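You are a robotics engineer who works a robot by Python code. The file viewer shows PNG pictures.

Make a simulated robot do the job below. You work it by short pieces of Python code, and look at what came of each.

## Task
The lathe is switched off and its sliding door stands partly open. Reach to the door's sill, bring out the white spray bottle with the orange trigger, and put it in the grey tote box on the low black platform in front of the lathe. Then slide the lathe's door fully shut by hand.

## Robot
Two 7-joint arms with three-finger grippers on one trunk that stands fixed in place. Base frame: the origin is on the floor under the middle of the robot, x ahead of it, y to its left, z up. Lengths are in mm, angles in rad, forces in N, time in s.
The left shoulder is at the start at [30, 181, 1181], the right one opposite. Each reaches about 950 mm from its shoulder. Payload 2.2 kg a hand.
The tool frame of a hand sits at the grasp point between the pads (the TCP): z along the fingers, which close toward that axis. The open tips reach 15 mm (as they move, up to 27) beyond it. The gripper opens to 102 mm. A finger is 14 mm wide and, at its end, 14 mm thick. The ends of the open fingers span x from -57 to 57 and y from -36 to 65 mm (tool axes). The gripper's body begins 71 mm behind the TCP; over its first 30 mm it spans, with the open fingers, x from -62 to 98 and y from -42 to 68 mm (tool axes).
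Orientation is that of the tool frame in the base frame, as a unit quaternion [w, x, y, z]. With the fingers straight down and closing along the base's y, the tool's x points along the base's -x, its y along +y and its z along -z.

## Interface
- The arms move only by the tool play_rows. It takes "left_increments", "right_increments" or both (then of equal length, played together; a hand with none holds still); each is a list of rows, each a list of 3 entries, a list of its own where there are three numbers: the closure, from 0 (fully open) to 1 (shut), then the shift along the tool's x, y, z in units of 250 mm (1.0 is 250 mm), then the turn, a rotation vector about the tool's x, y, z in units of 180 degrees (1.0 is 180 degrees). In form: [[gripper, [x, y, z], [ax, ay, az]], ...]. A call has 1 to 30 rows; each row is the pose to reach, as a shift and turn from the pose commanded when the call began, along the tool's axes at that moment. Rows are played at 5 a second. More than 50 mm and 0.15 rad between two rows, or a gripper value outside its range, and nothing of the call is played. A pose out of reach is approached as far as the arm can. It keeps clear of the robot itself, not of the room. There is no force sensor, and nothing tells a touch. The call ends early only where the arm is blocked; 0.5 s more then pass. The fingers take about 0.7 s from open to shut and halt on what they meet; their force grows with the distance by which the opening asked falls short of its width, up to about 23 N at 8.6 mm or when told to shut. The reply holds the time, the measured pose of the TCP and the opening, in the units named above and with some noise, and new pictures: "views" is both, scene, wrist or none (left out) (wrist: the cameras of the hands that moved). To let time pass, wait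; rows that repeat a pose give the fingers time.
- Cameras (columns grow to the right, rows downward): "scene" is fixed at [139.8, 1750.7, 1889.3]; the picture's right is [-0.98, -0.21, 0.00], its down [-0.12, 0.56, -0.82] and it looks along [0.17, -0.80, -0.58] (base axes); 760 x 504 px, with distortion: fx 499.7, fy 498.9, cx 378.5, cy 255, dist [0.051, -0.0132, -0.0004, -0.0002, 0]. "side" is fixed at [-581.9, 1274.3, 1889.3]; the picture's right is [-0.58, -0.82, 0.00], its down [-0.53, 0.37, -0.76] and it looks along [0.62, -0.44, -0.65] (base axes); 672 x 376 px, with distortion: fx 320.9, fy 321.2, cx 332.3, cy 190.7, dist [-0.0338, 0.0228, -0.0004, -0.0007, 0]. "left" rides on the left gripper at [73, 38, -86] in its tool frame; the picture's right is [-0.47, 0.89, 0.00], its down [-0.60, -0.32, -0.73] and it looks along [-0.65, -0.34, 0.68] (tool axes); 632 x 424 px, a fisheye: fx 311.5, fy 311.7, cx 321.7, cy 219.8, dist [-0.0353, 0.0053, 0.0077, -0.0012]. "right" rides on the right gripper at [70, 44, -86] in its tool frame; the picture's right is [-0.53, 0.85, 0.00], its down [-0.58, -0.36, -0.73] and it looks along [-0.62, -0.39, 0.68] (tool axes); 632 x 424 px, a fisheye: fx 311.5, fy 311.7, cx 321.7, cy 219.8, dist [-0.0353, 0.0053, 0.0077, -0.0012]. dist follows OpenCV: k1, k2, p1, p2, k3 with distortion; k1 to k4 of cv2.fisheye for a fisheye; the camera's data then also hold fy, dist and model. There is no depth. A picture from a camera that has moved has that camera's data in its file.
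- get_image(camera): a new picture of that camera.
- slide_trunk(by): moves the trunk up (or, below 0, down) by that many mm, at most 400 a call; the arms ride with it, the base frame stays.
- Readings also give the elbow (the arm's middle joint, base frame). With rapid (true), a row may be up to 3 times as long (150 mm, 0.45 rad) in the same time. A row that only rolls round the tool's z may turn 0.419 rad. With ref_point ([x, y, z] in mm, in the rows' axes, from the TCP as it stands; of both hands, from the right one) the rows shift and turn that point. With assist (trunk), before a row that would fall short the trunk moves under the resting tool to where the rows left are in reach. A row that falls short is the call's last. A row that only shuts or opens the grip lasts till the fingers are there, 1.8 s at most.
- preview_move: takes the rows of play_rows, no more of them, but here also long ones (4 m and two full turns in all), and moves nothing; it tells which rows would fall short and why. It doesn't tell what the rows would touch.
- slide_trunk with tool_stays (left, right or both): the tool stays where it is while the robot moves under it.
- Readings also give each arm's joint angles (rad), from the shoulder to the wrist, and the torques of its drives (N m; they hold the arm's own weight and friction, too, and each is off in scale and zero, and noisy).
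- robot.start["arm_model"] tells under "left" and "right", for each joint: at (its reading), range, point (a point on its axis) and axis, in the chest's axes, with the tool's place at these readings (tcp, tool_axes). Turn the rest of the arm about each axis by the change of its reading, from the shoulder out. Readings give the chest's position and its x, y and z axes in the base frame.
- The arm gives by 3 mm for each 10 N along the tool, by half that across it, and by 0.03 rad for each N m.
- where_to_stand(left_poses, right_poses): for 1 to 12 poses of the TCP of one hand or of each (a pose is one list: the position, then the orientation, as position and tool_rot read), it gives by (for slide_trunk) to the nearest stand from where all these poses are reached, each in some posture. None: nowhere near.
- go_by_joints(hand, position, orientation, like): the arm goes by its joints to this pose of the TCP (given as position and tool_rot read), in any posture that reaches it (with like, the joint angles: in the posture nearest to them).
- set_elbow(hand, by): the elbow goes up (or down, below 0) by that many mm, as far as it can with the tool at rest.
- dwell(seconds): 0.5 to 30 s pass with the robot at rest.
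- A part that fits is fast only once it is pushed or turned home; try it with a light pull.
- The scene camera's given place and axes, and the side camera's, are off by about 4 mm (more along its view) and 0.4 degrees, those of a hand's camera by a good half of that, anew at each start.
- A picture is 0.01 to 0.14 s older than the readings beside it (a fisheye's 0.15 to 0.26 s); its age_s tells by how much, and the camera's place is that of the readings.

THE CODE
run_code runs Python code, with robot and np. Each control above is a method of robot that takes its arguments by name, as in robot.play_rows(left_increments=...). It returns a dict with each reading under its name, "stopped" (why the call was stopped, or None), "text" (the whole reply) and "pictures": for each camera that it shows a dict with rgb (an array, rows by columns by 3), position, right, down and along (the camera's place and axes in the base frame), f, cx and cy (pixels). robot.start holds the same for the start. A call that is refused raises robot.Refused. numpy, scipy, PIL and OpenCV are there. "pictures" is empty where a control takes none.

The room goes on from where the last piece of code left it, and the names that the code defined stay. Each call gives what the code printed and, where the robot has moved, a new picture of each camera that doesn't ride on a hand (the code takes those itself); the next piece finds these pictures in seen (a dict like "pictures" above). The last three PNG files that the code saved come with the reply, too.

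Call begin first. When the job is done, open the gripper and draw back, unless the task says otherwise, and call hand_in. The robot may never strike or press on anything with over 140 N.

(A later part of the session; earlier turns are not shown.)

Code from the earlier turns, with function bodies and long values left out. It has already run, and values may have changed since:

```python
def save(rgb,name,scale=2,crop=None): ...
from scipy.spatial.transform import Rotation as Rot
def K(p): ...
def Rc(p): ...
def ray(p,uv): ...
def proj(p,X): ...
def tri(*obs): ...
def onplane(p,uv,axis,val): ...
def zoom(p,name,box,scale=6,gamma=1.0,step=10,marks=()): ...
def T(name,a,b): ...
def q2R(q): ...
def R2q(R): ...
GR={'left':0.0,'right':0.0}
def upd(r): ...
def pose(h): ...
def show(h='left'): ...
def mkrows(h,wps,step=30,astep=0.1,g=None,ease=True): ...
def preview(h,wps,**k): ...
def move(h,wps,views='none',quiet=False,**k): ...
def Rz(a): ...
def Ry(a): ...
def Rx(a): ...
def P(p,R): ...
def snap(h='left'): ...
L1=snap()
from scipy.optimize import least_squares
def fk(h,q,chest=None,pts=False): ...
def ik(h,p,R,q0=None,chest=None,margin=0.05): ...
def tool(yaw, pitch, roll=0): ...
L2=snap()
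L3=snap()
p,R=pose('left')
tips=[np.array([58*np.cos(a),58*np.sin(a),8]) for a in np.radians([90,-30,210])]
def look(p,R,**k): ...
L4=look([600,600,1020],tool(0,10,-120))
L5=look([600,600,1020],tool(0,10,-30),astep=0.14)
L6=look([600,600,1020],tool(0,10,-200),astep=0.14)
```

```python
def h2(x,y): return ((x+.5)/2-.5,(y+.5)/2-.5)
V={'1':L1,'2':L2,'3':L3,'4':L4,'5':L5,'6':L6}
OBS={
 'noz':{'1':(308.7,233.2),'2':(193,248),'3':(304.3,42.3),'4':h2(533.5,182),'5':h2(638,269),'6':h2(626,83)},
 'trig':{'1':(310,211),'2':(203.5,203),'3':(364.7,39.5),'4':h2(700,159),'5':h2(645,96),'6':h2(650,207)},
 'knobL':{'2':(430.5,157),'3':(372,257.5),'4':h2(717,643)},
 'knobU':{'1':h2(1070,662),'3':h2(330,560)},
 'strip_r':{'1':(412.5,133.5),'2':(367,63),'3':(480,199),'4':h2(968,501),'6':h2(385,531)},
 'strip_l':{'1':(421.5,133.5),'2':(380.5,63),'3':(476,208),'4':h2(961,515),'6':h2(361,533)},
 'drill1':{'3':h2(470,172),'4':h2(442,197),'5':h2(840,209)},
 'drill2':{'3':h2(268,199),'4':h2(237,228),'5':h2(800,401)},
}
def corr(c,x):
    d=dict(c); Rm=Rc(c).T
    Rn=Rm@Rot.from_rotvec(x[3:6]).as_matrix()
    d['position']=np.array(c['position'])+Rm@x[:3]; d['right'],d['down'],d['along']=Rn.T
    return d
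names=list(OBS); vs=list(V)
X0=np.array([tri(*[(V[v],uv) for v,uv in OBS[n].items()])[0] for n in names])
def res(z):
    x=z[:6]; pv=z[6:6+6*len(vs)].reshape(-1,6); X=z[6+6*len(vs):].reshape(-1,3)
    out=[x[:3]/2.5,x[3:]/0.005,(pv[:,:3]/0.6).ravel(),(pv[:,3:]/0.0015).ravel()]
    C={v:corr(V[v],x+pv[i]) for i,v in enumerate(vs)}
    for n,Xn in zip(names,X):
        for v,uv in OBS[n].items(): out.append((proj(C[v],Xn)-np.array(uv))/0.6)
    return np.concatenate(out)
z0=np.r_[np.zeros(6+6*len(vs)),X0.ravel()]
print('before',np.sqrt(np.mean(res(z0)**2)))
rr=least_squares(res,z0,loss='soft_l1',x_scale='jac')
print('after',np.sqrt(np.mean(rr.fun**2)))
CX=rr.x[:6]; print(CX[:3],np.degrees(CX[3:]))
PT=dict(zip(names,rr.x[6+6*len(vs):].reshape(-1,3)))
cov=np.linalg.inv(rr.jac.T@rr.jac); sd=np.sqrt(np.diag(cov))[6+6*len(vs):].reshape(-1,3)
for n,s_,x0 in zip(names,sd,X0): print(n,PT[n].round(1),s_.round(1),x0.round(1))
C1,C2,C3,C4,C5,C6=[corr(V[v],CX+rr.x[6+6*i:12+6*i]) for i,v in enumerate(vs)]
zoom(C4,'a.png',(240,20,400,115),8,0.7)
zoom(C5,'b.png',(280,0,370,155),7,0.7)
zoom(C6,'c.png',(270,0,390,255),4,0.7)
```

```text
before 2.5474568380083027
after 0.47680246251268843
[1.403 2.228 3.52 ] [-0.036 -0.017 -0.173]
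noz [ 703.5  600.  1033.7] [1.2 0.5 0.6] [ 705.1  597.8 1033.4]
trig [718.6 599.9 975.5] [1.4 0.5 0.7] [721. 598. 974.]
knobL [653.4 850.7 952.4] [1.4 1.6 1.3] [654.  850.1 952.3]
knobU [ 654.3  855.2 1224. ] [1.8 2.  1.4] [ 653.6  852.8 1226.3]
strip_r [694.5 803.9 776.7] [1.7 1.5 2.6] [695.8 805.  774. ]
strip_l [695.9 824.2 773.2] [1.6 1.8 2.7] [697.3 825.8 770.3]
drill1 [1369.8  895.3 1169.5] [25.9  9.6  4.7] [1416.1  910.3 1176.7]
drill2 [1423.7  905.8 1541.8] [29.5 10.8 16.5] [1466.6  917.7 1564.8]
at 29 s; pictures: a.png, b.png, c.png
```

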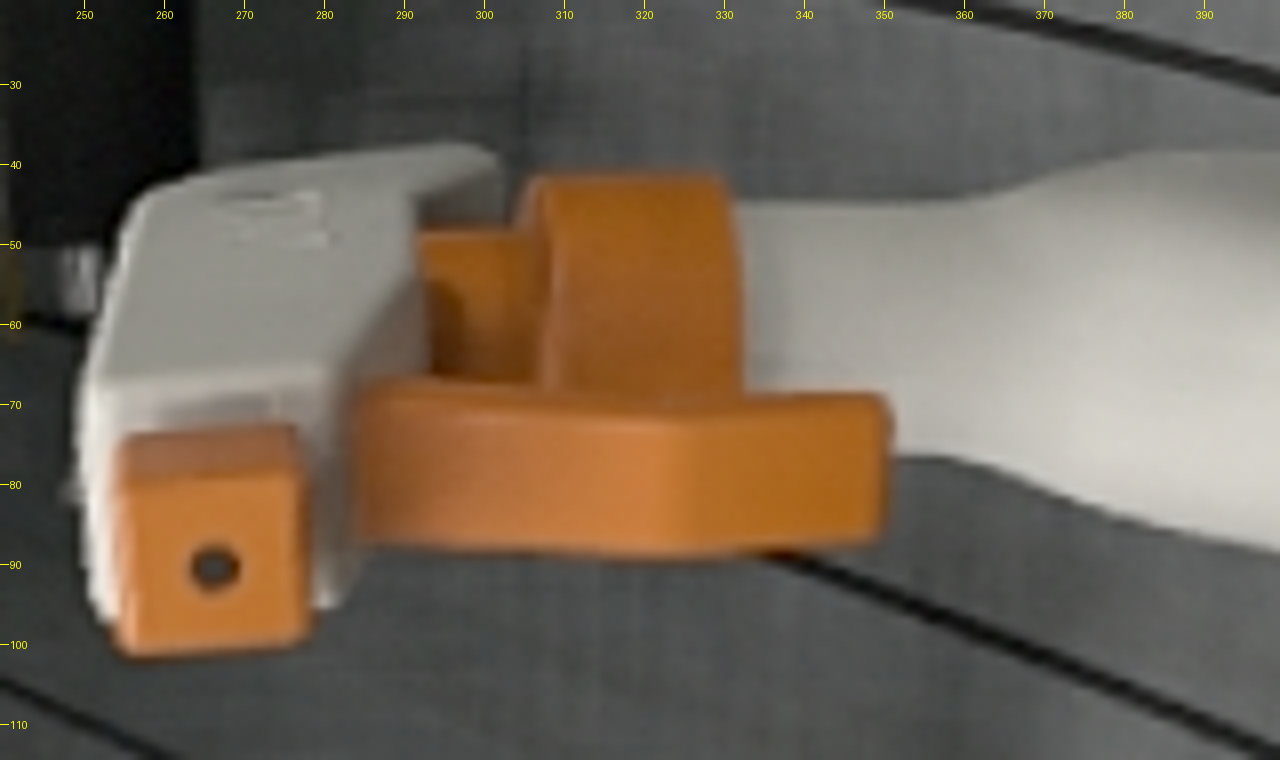

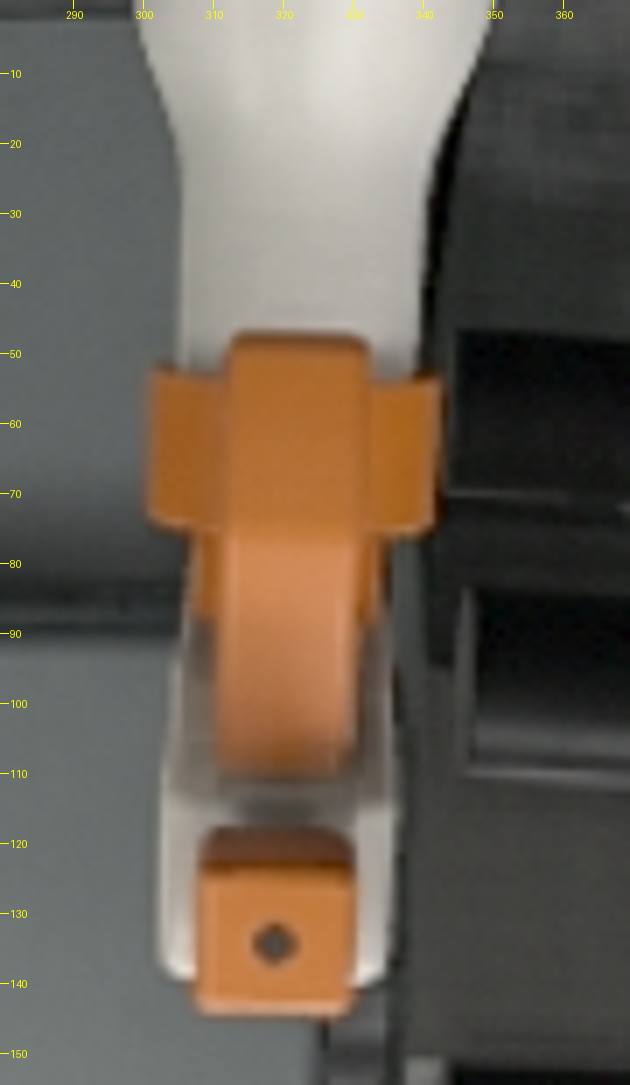

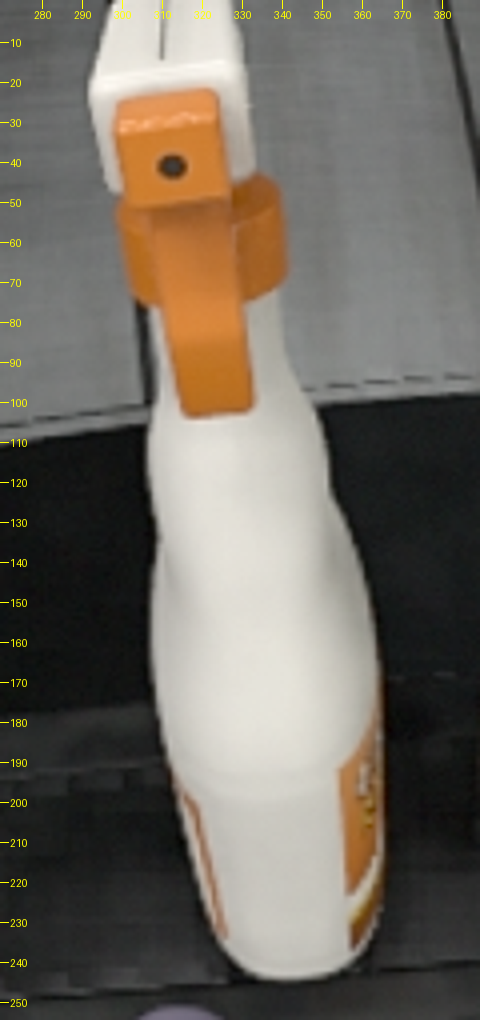

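```python
col=[(C4,(318,41.5)),(C5,(300.7,63)),(C5,(342,63)),(C6,(299.5,62)),(C6,(341,58)),(C2,(226.5,228)),(C3,(340,14.7)),(C1,(301,235)),(C1,(322,237))]
nk=[(C4,(352,44.7)),(C4,(354,76.5)),(C5,(305.3,35)),(C5,(339.5,35)),(C2,(225.5,212)),(C3,(366,18.5)),(C3,(366,42.5))]
def hd(c,uv,xy):
    o,d=ray(c,uv); n=np.array([-d[1],d[0]]); n/=np.linalg.norm(n); 
    t=((xy-o[:2])@d[:2])/(d[:2]@d[:2])
    return abs((xy-o[:2])@n), o[2]+t*d[2]
def f(z): return [hd(c,uv,z[:2])[0]-z[2] for c,uv in col]+[hd(c,uv,z[:2])[0]-z[3] for c,uv in nk]
r_=least_squares(f,[755,601,17,14]); print(r_.x,r_.fun); AX=r_.x[:2]
for nm,c,uv in [('collar top',C4,(305,41.5)),('collar bot',C4,(330.5,41.5)),('head bot',C4,(291.5,48)),('neck end',C4,(362,44.5)),('bulge',C4,(385,38.5)),('bulge',C4,(385,84.5)),('collar bot',C5,(300.7,52.5)),('collar top',C5,(300.7,74.5)),('head top',C4,(258,44))]:
    print(nm,np.round(hd(c,uv,AX),1))
print('head front corners',tri((C4,(251.5,67)),(C5,(303,139)),(C6,(329,15.5))),tri((C4,(282,66)),(C5,(303.5,114)),(C6,(332.5,42))))
print('head front corners',tri((C4,(252,97)),(C5,(334.5,139.5)),(C6,(292.5,20))))
print('label corners', tri((C2,(231.5,120.5)),(C6,(319,200))), tri((C2,(239,85)),(C6,(326,234))))
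print('yaw',np.degrees(np.arctan2(AX[1]-PT['noz'][1],AX[0]-PT['noz'][0])))
# front bottom of bottle
for c,uv in [(C6,(343,243.5)),(C1,(313.5,138)),(C2,(228,76))]:
    print(onplane(c,uv,2,775).round(1))
# frame edges
for nm,o in [('jamb bottom inner',[(C6,h2(780,430)),(C1,(285,153))]),('frame bottom',[(C6,h2(892,470)),(C1,(251,141)),(C2,(155,87))])]:
    print(nm,tri(*o))
```

```text
[762.984 600.046  16.85   13.717] [-0.387 -0.18  -0.21   0.354 -0.304 -0.167  0.211 -0.264  0.946  0.372
  0.12  -0.025 -0.428 -0.415  0.596 -0.22 ]
collar top [  16.6 1001.2]
collar bot [ 16.5 980.5]
head bot [  11.4 1012.1]
neck end [ 14.6 953.9]
bulge [ 21.4 933.9]
bulge [ 20.2 933.1]
collar bot [ 16.9 983.5]
collar top [  16.4 1002.5]
head top [  16.6 1038.6]
head front corners (array([ 719.942,  588.53 , 1043.478]), [1.0, 0.7, 0.3]) (array([ 719.446,  588.78 , 1023.706]), [1.3, 0.7, 0.8])
head front corners (array([ 720.777,  611.518, 1043.816]), [0.3, 0.5, 0.3])
label corners (array([720.633, 619.909, 856.038]), [0.3, 0.3]) (array([719.248, 620.754, 790.672]), [0.2, 0.2])
yaw 0.056974765414338074
[712.9 601.7 775. ]
[710.9 601.2 775. ]
[713.3 602.5 775. ]
jamb bottom inner (array([779.891, 532.365, 727.483]), [0.3, 0.3])
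frame bottom (array([715.293, 470.762, 771.206]), [1.6, 0.7, 1.8])
at 29 s; pictures: none, as the robot has not moved
```

```python
def vline(obs,x0=(750,540)):
    def f(z):
        out=[]
        for c,uv in obs:
            o,d=ray(c,uv); n=np.array([-d[1],d[0]]); n/=np.linalg.norm(n); out.append((z-o[:2])@n)
        return out
    r=least_squares(f,x0); return r.x.round(1),np.round(r.fun,1)
zoom(C6,'a.png',(360,0,520,260),4,0.4)
zoom(C2,'b.png',(90,60,230,380),3.2,0.4)
zoom(C5,'c.png',(120,0,300,380),2.8,0.4)
print('jamb inner edge',vline([(C1,(273.5,238)),(C6,h2(789,190)),(C5,h2(496,180)),(C2,h2(370,322)),(C4,h2(876,10))]))
print('frame edge',vline([(C1,h2(420,625)),(C6,h2(892,465)),(C5,h2(372,465)),(C2,h2(310,185))]))
```

```text
jamb inner edge (array([760. , 539.6]), array([ 0.8, -0. ,  0.1, -0.4, -0.4]))
frame edge (array([712. , 477.8]), array([-0.2,  4.1, -2.5, -1.4]))
at 29 s; pictures: a.png, b.png, c.png
```

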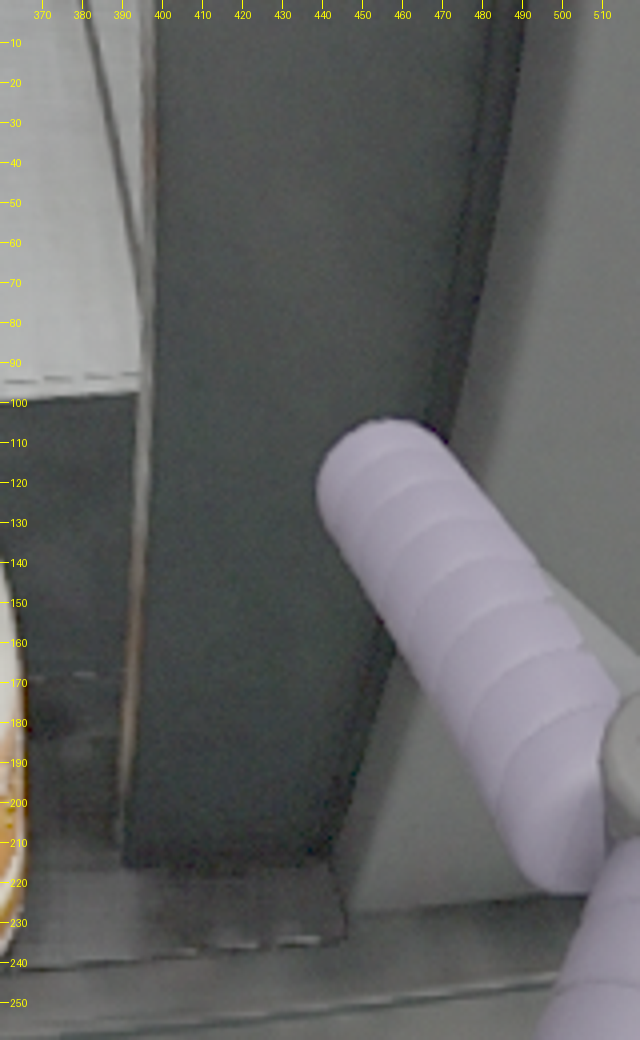

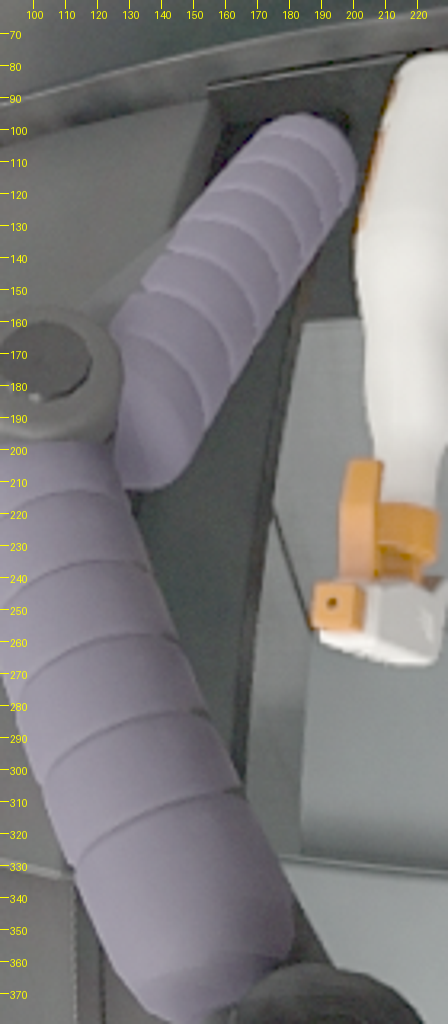

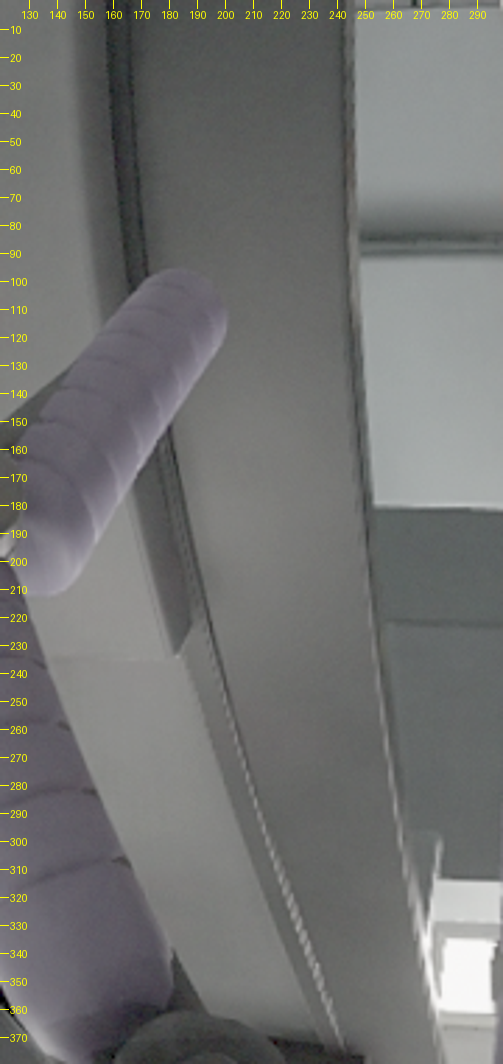

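```python
RG=tool(0,10,-120); PG=np.array([757,594.6,996.]); zt=RG[:,2]
move('left',[(PG-150*zt,RG)],astep=0.14)
L7=look(PG-60*zt,RG,step=15)
C7=corr(L7,CX)
print(proj(C7,PT['noz']))
zoom(C7,'a.png',(0,0,632,424),2,0.8,step=50,marks=[PT['noz'],PT['trig']])
```

```text
left t 31.2 pos [610.5, 595.7, 1022.5] rot [-0.322, 0.664, -0.382, 0.557] w 99.9 
  q [0.88, 0.421, 0.702, 1.124, 1.96, 0.894, -0.581] 
  tau [-4.1, -31.6, -13.19, -8.9, 0.72, 1.46, -0.06] elbow [199.0, 443.3, 1315.5] chest [1.1, 1.9, 1180.5] stopped None
left t 33.5 pos [696.5, 594.1, 1006.8] rot [-0.321, 0.663, -0.386, 0.555] w 99.9 
  q [0.777, 0.668, 0.574, 0.897, 1.957, 0.773, -0.496] 
  tau [-5.61, -36.38, -13.91, -9.4, 0.9, 1.31, -0.05] elbow [245.1, 442.7, 1268.3] chest [1.9, 1.2, 1181.5] stopped None
[242.116 207.161]
at 33 s; pictures: scene, side, a.png
```

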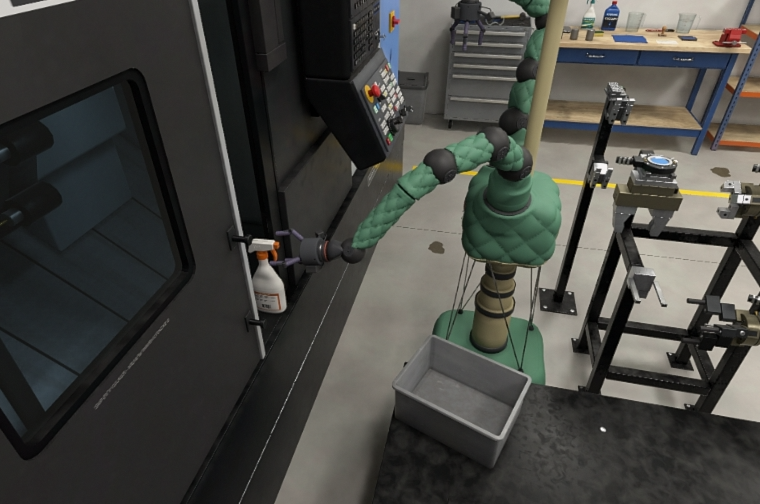

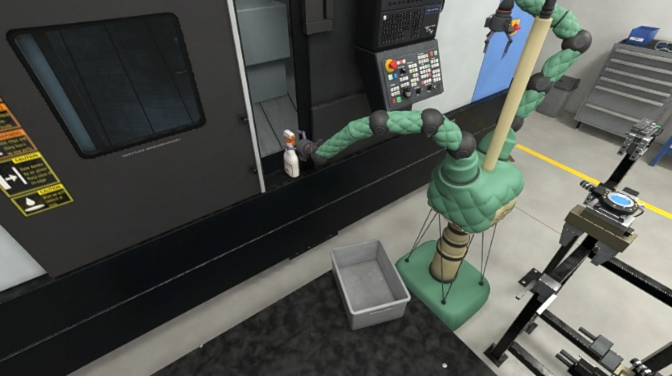

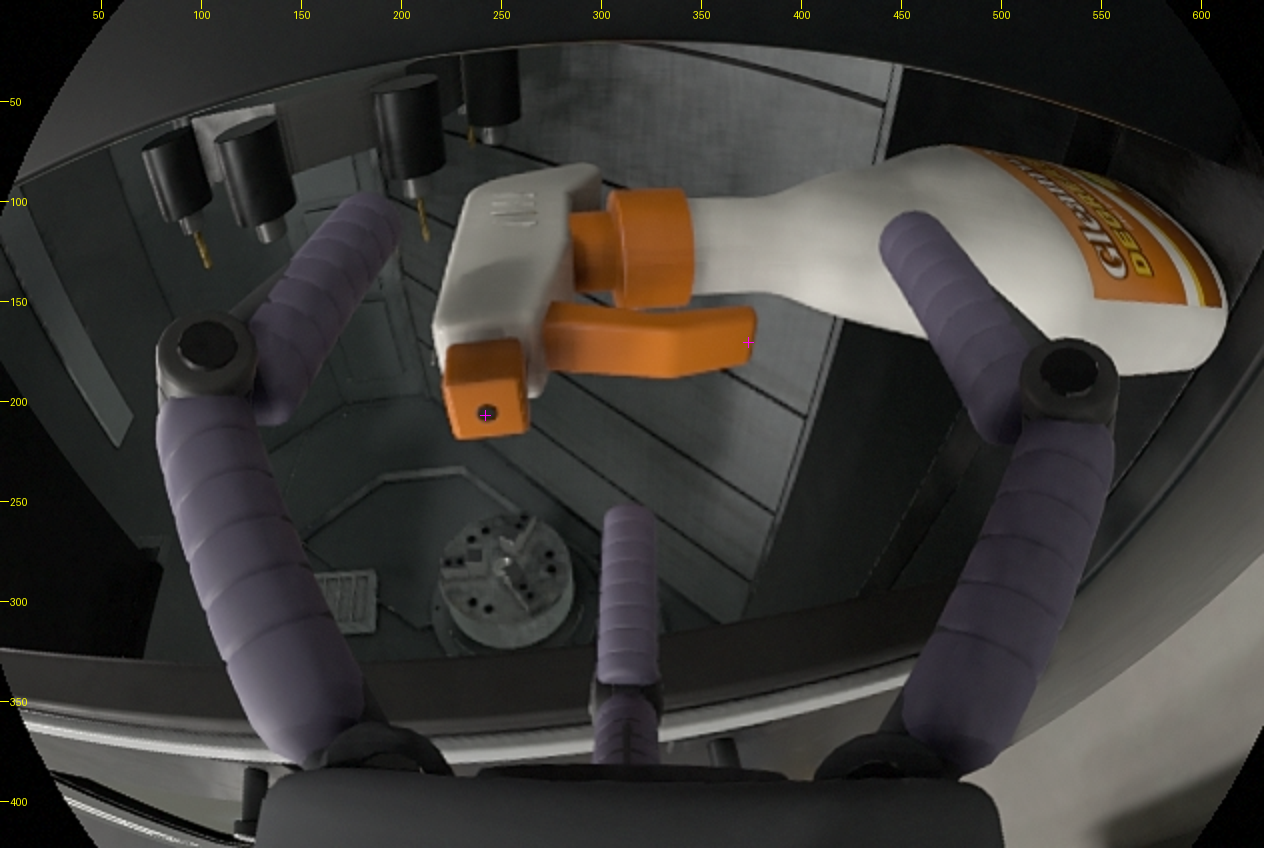

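```python
L8=look(PG,RG,step=10)
C8=corr(L8,CX)
zoom(C8,'a.png',(0,0,632,424),2,0.8,step=50,marks=[PT['noz'],PT['trig']])
```

```text
left t 35.8 pos [757.5, 593.3, 995.7] rot [-0.322, 0.665, -0.381, 0.556] w 99.9 
  q [0.716, 0.894, 0.426, 0.714, 1.902, 0.684, -0.368] 
  tau [-6.49, -38.51, -14.31, -10.55, 0.99, 1.2, -0.03] elbow [283.6, 431.7, 1227.9] chest [2.2, 1.2, 1181.5] stopped None
at 36 s; pictures: scene, side, a.png
```

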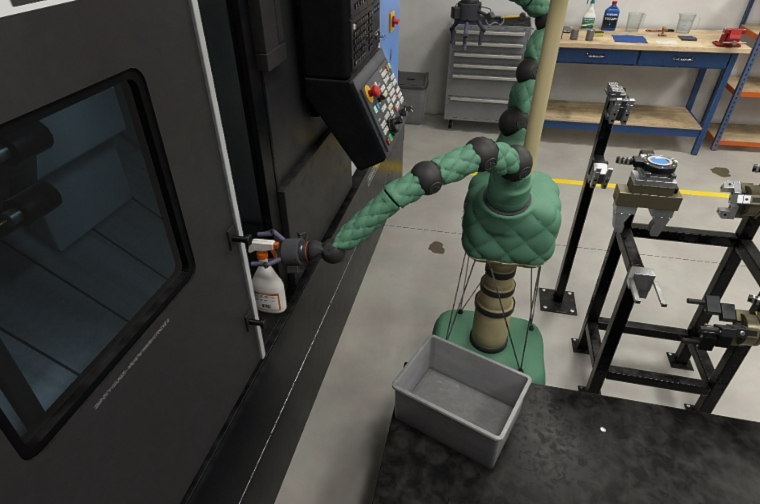

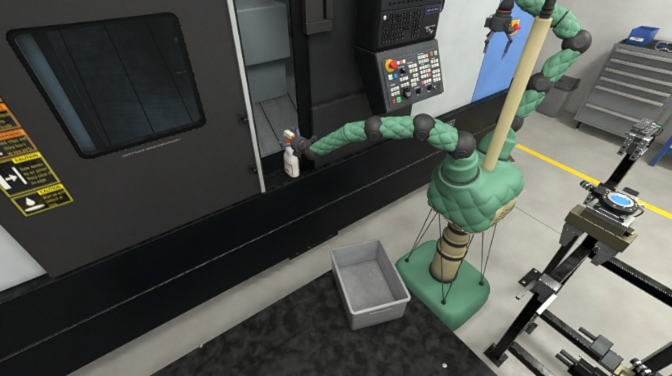

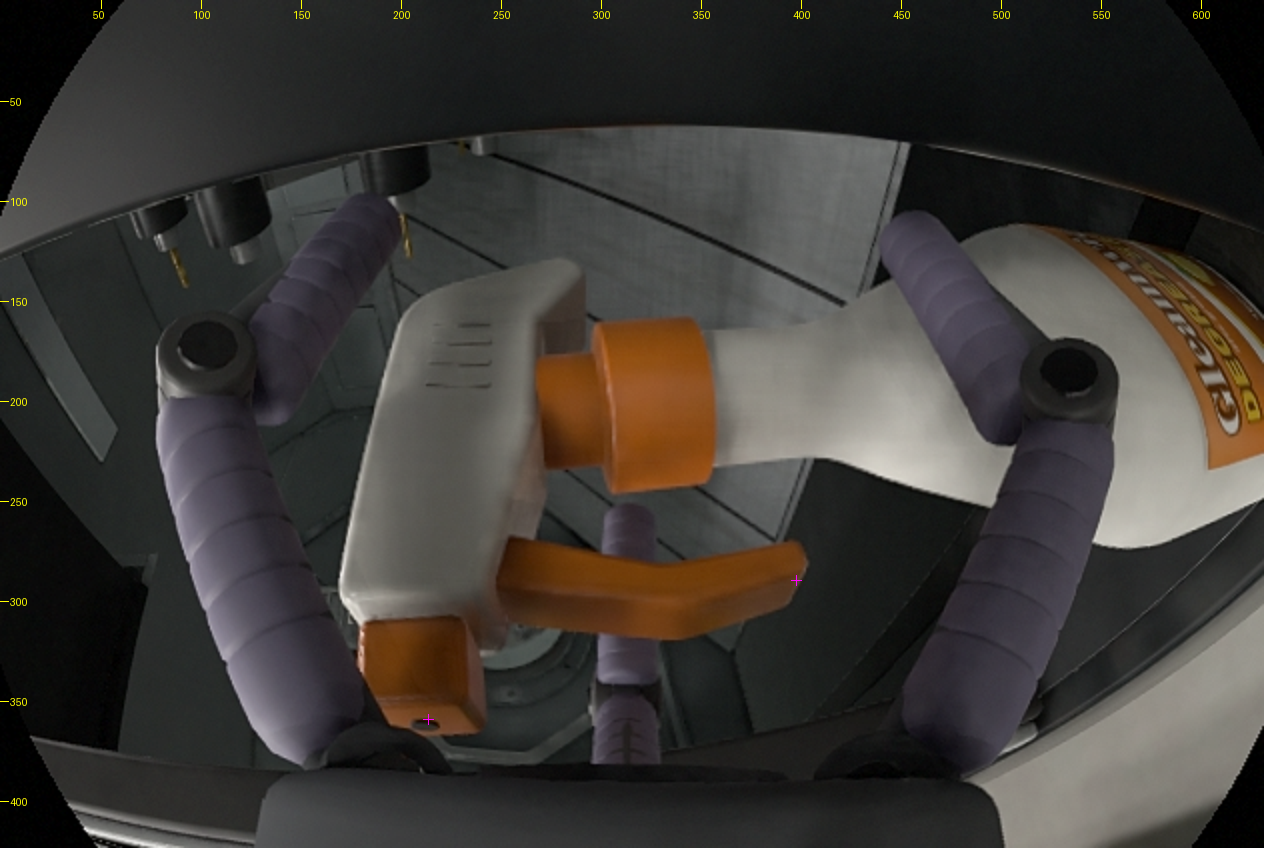

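```python
def grip(h,gs,d=(0,0,0)):
    rows=[[float(g),[x/250 for x in d],[0,0,0]] for g in gs]
    r=upd(robot.play_rows(**{h+'_increments':rows})); GR[h]=float(gs[-1]); show(h); return r
p,R=pose('left')
grip('left',[0.15,0.3,0.42],d=R.T@np.array([0,1.0,0]))
upd(robot.dwell(seconds=0.5));show()
L9=snap();C9=corr(L9,CX)
zoom(C9,'a.png',(0,0,632,424),2,0.8,step=50,marks=[PT['noz'],PT['trig']])
```

```text
left t 37.3 pos [757.6, 593.9, 995.2] rot [-0.321, 0.664, -0.38, 0.558] w 57.5 
  q [0.717, 0.899, 0.426, 0.709, 1.908, 0.691, -0.374] 
  tau [-6.59, -39.07, -14.29, -10.15, 1.1, 1.28, -0.07] elbow [281.3, 430.5, 1224.8] chest [2.2, 1.2, 1181.5] stopped None
left t 37.8 pos [757.6, 593.8, 995.3] rot [-0.321, 0.664, -0.38, 0.558] w 57.5 
  q [0.717, 0.899, 0.426, 0.71, 1.908, 0.691, -0.374] 
  tau [-6.7, -38.38, -14.42, -10.41, 0.93, 1.23, -0.01] elbow [281.3, 430.5, 1224.8] chest [2.2, 1.2, 1181.5] stopped None
at 38 s; pictures: scene, side, a.png
```

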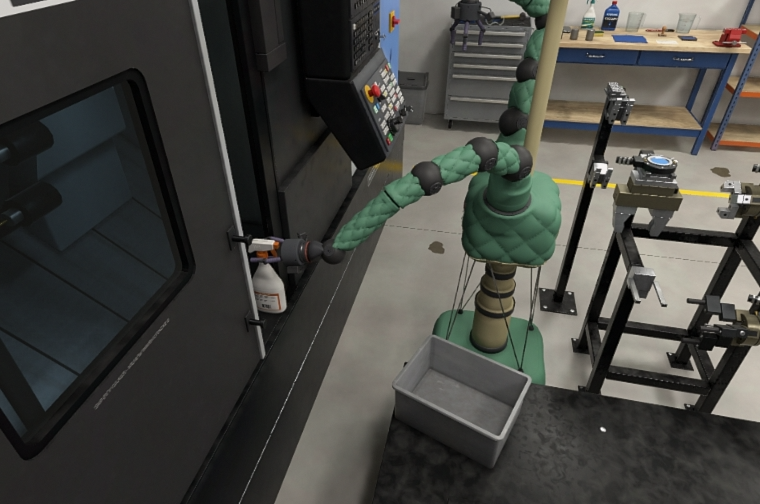

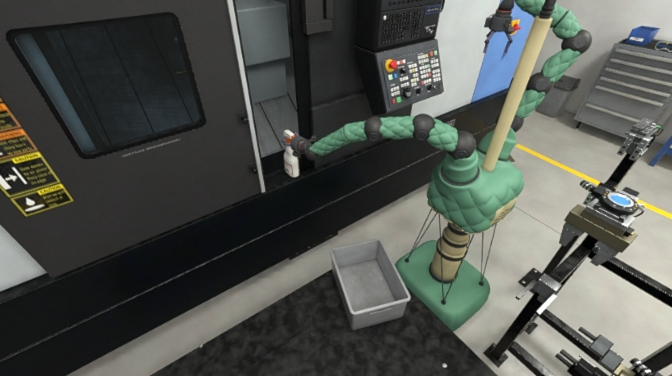

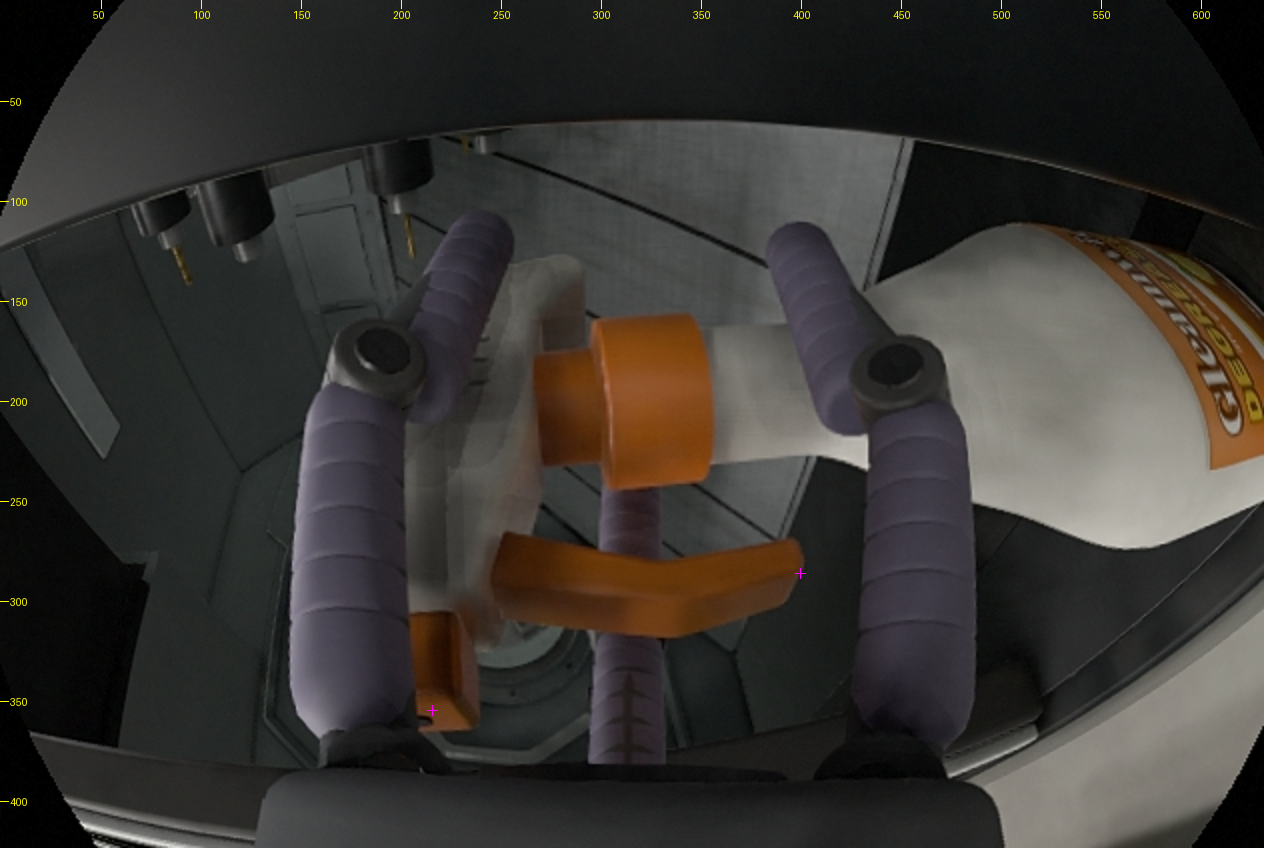

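```python
grip('left',[0.48,0.53,0.58,0.63,0.7,1.0,1.0])
upd(robot.dwell(seconds=0.5));show()
L10=snap();C10=corr(L10,CX)
zoom(C10,'a.png',(0,0,632,424),2,0.8,step=50,marks=[PT['noz'],PT['trig']])
```

```text
left t 40.6 pos [758.0, 595.0, 993.9] rot [-0.317, 0.667, -0.377, 0.559] w 41.3 
  q [0.717, 0.901, 0.421, 0.712, 1.901, 0.691, -0.356] 
  tau [-5.78, -41.68, -16.1, -12.57, 1.25, 1.39, -0.44] elbow [281.3, 430.5, 1224.8] chest [2.3, 1.2, 1181.5] stopped None
left t 41.1 pos [758.0, 595.0, 993.9] rot [-0.318, 0.666, -0.377, 0.559] w 41.3 
  q [0.717, 0.901, 0.421, 0.712, 1.901, 0.691, -0.356] 
  tau [-6.09, -41.85, -16.31, -12.39, 1.21, 1.26, -0.41] elbow [281.3, 430.5, 1224.8] chest [2.4, 1.2, 1181.5] stopped None
at 41 s; pictures: scene, side, a.png
```

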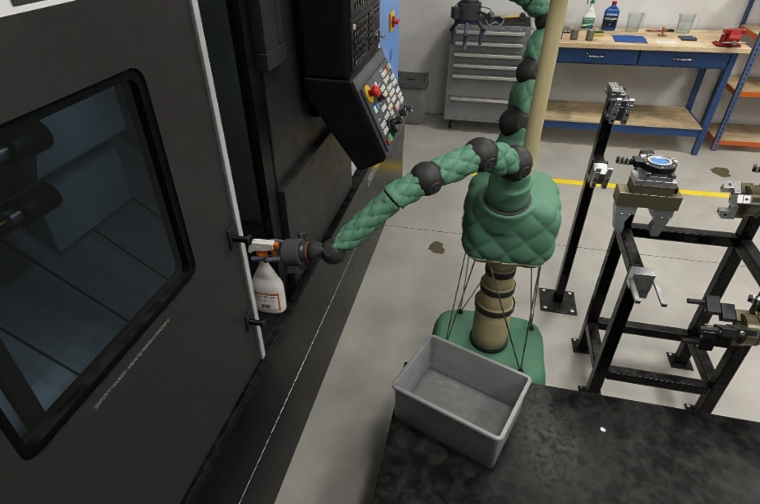

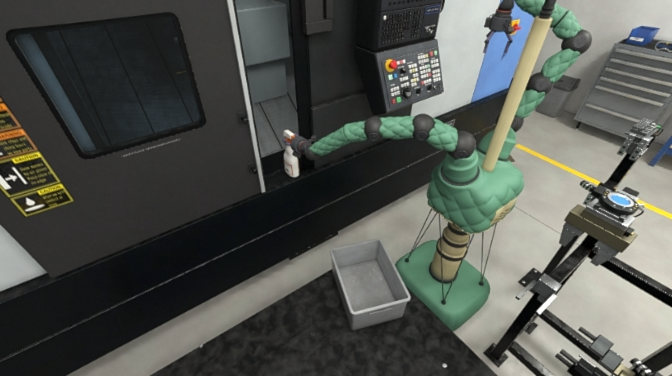

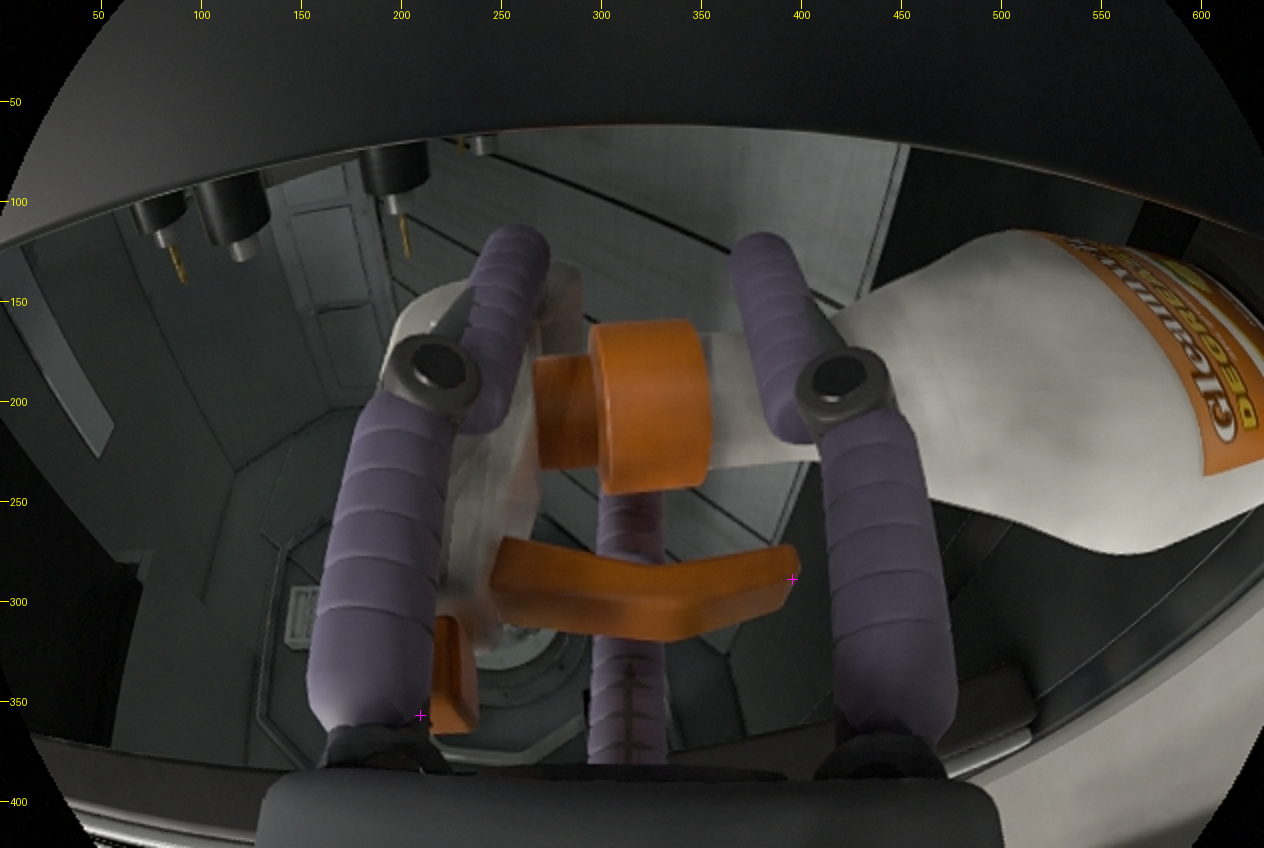

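```python
PGRASP,RGRASP=pose('left')
L11=look(PG+[-3,0,32],RG,step=8)
C11=corr(L11,CX)
zoom(C11,'a.png',(0,0,632,424),2,0.8,step=50)
c=robot.get_image(camera='scene')['pictures']['scene']; zoom(c,'b.png',(200,200,340,380),5,0.6)
```

```text
left t 43.9 pos [754.1, 594.3, 1031.0] rot [-0.324, 0.661, -0.386, 0.556] w 40.4 
  q [0.709, 0.801, 0.443, 0.771, 1.885, 0.679, -0.358] 
  tau [-8.38, -46.88, -18.9, -14.7, 1.84, 2.43, -0.1] elbow [273.9, 431.0, 1255.1] chest [2.9, 1.6, 1180.9] stopped None
at 44 s; pictures: scene, side, a.png, b.png
```

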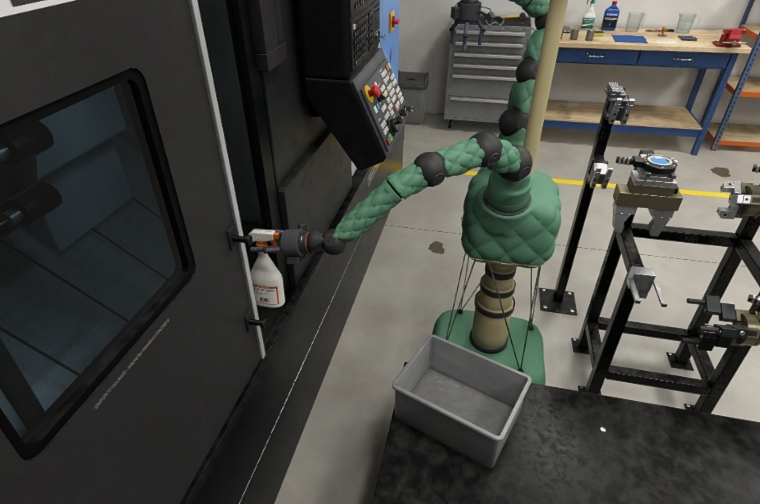

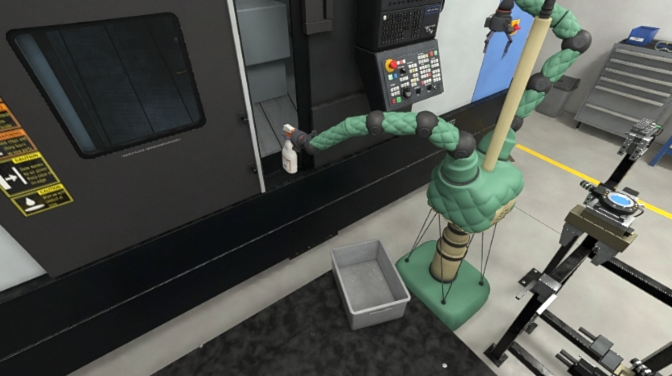

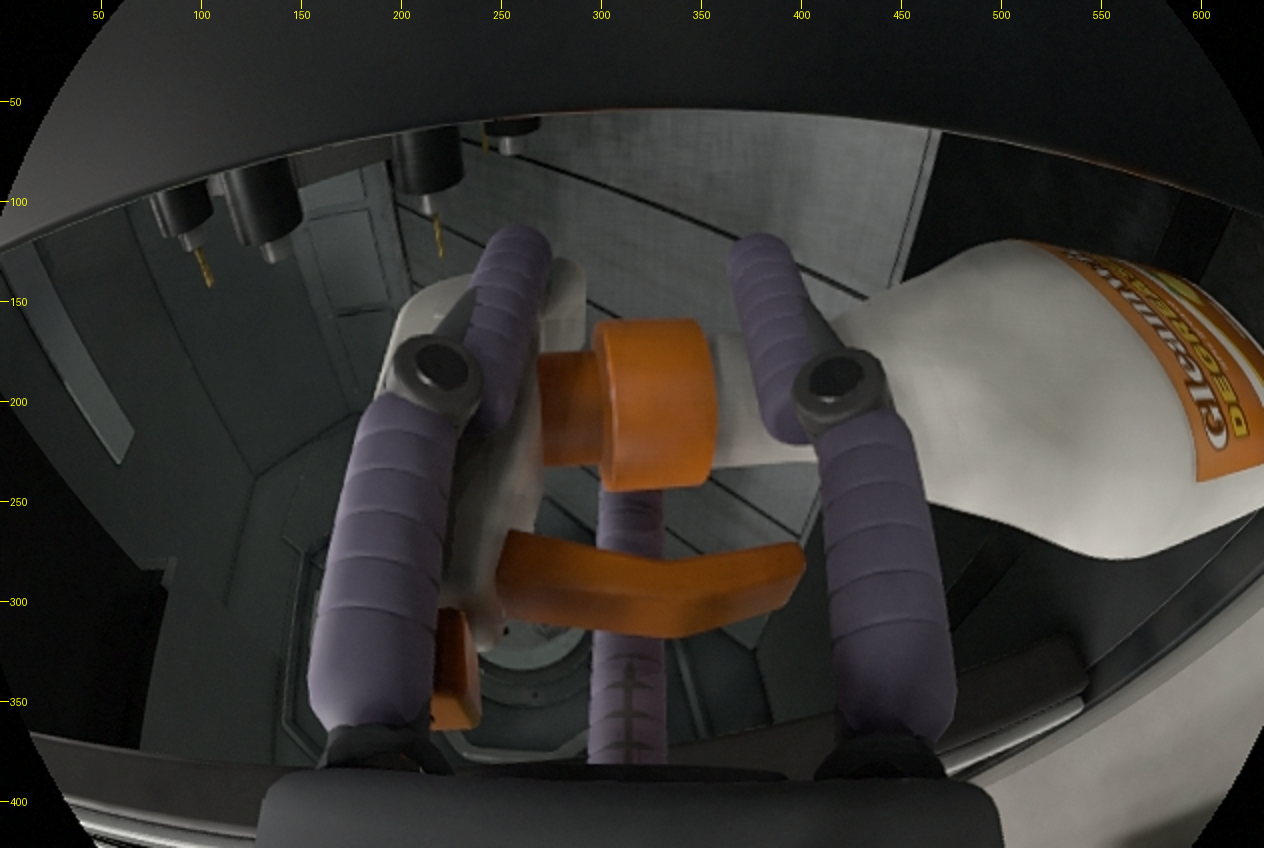

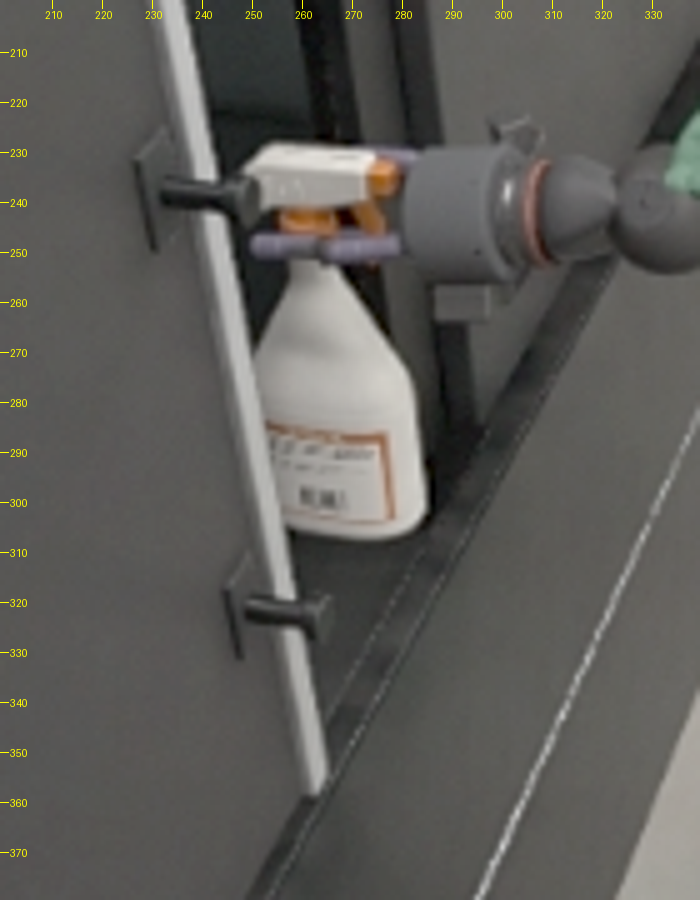

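```python
L12=look([500,610,1040],RG,step=18)
C12=corr(L12,CX)
zoom(C12,'a.png',(0,0,632,424),2,0.8,step=50)
SC1=robot.get_image(camera='scene')['pictures']['scene']; SD1=robot.get_image(camera='side')['pictures']['side']
zoom(SC1,'b.png',(290,200,440,340),7,0.7)
zoom(SD1,'c.png',(280,110,380,220),9,0.7)
```

```text
left t 48.0 pos [499.0, 611.2, 1038.8] rot [-0.322, 0.664, -0.384, 0.555] w 40.4 
  q [1.063, 0.234, 0.707, 1.372, 1.852, 1.045, -0.607] 
  tau [-4.25, -36.03, -15.91, -10.59, 1.75, 2.81, -0.1] elbow [136.3, 451.9, 1360.2] chest [2.2, 2.6, 1177.6] stopped None
at 48 s; pictures: scene, side, a.png, b.png, c.png
```

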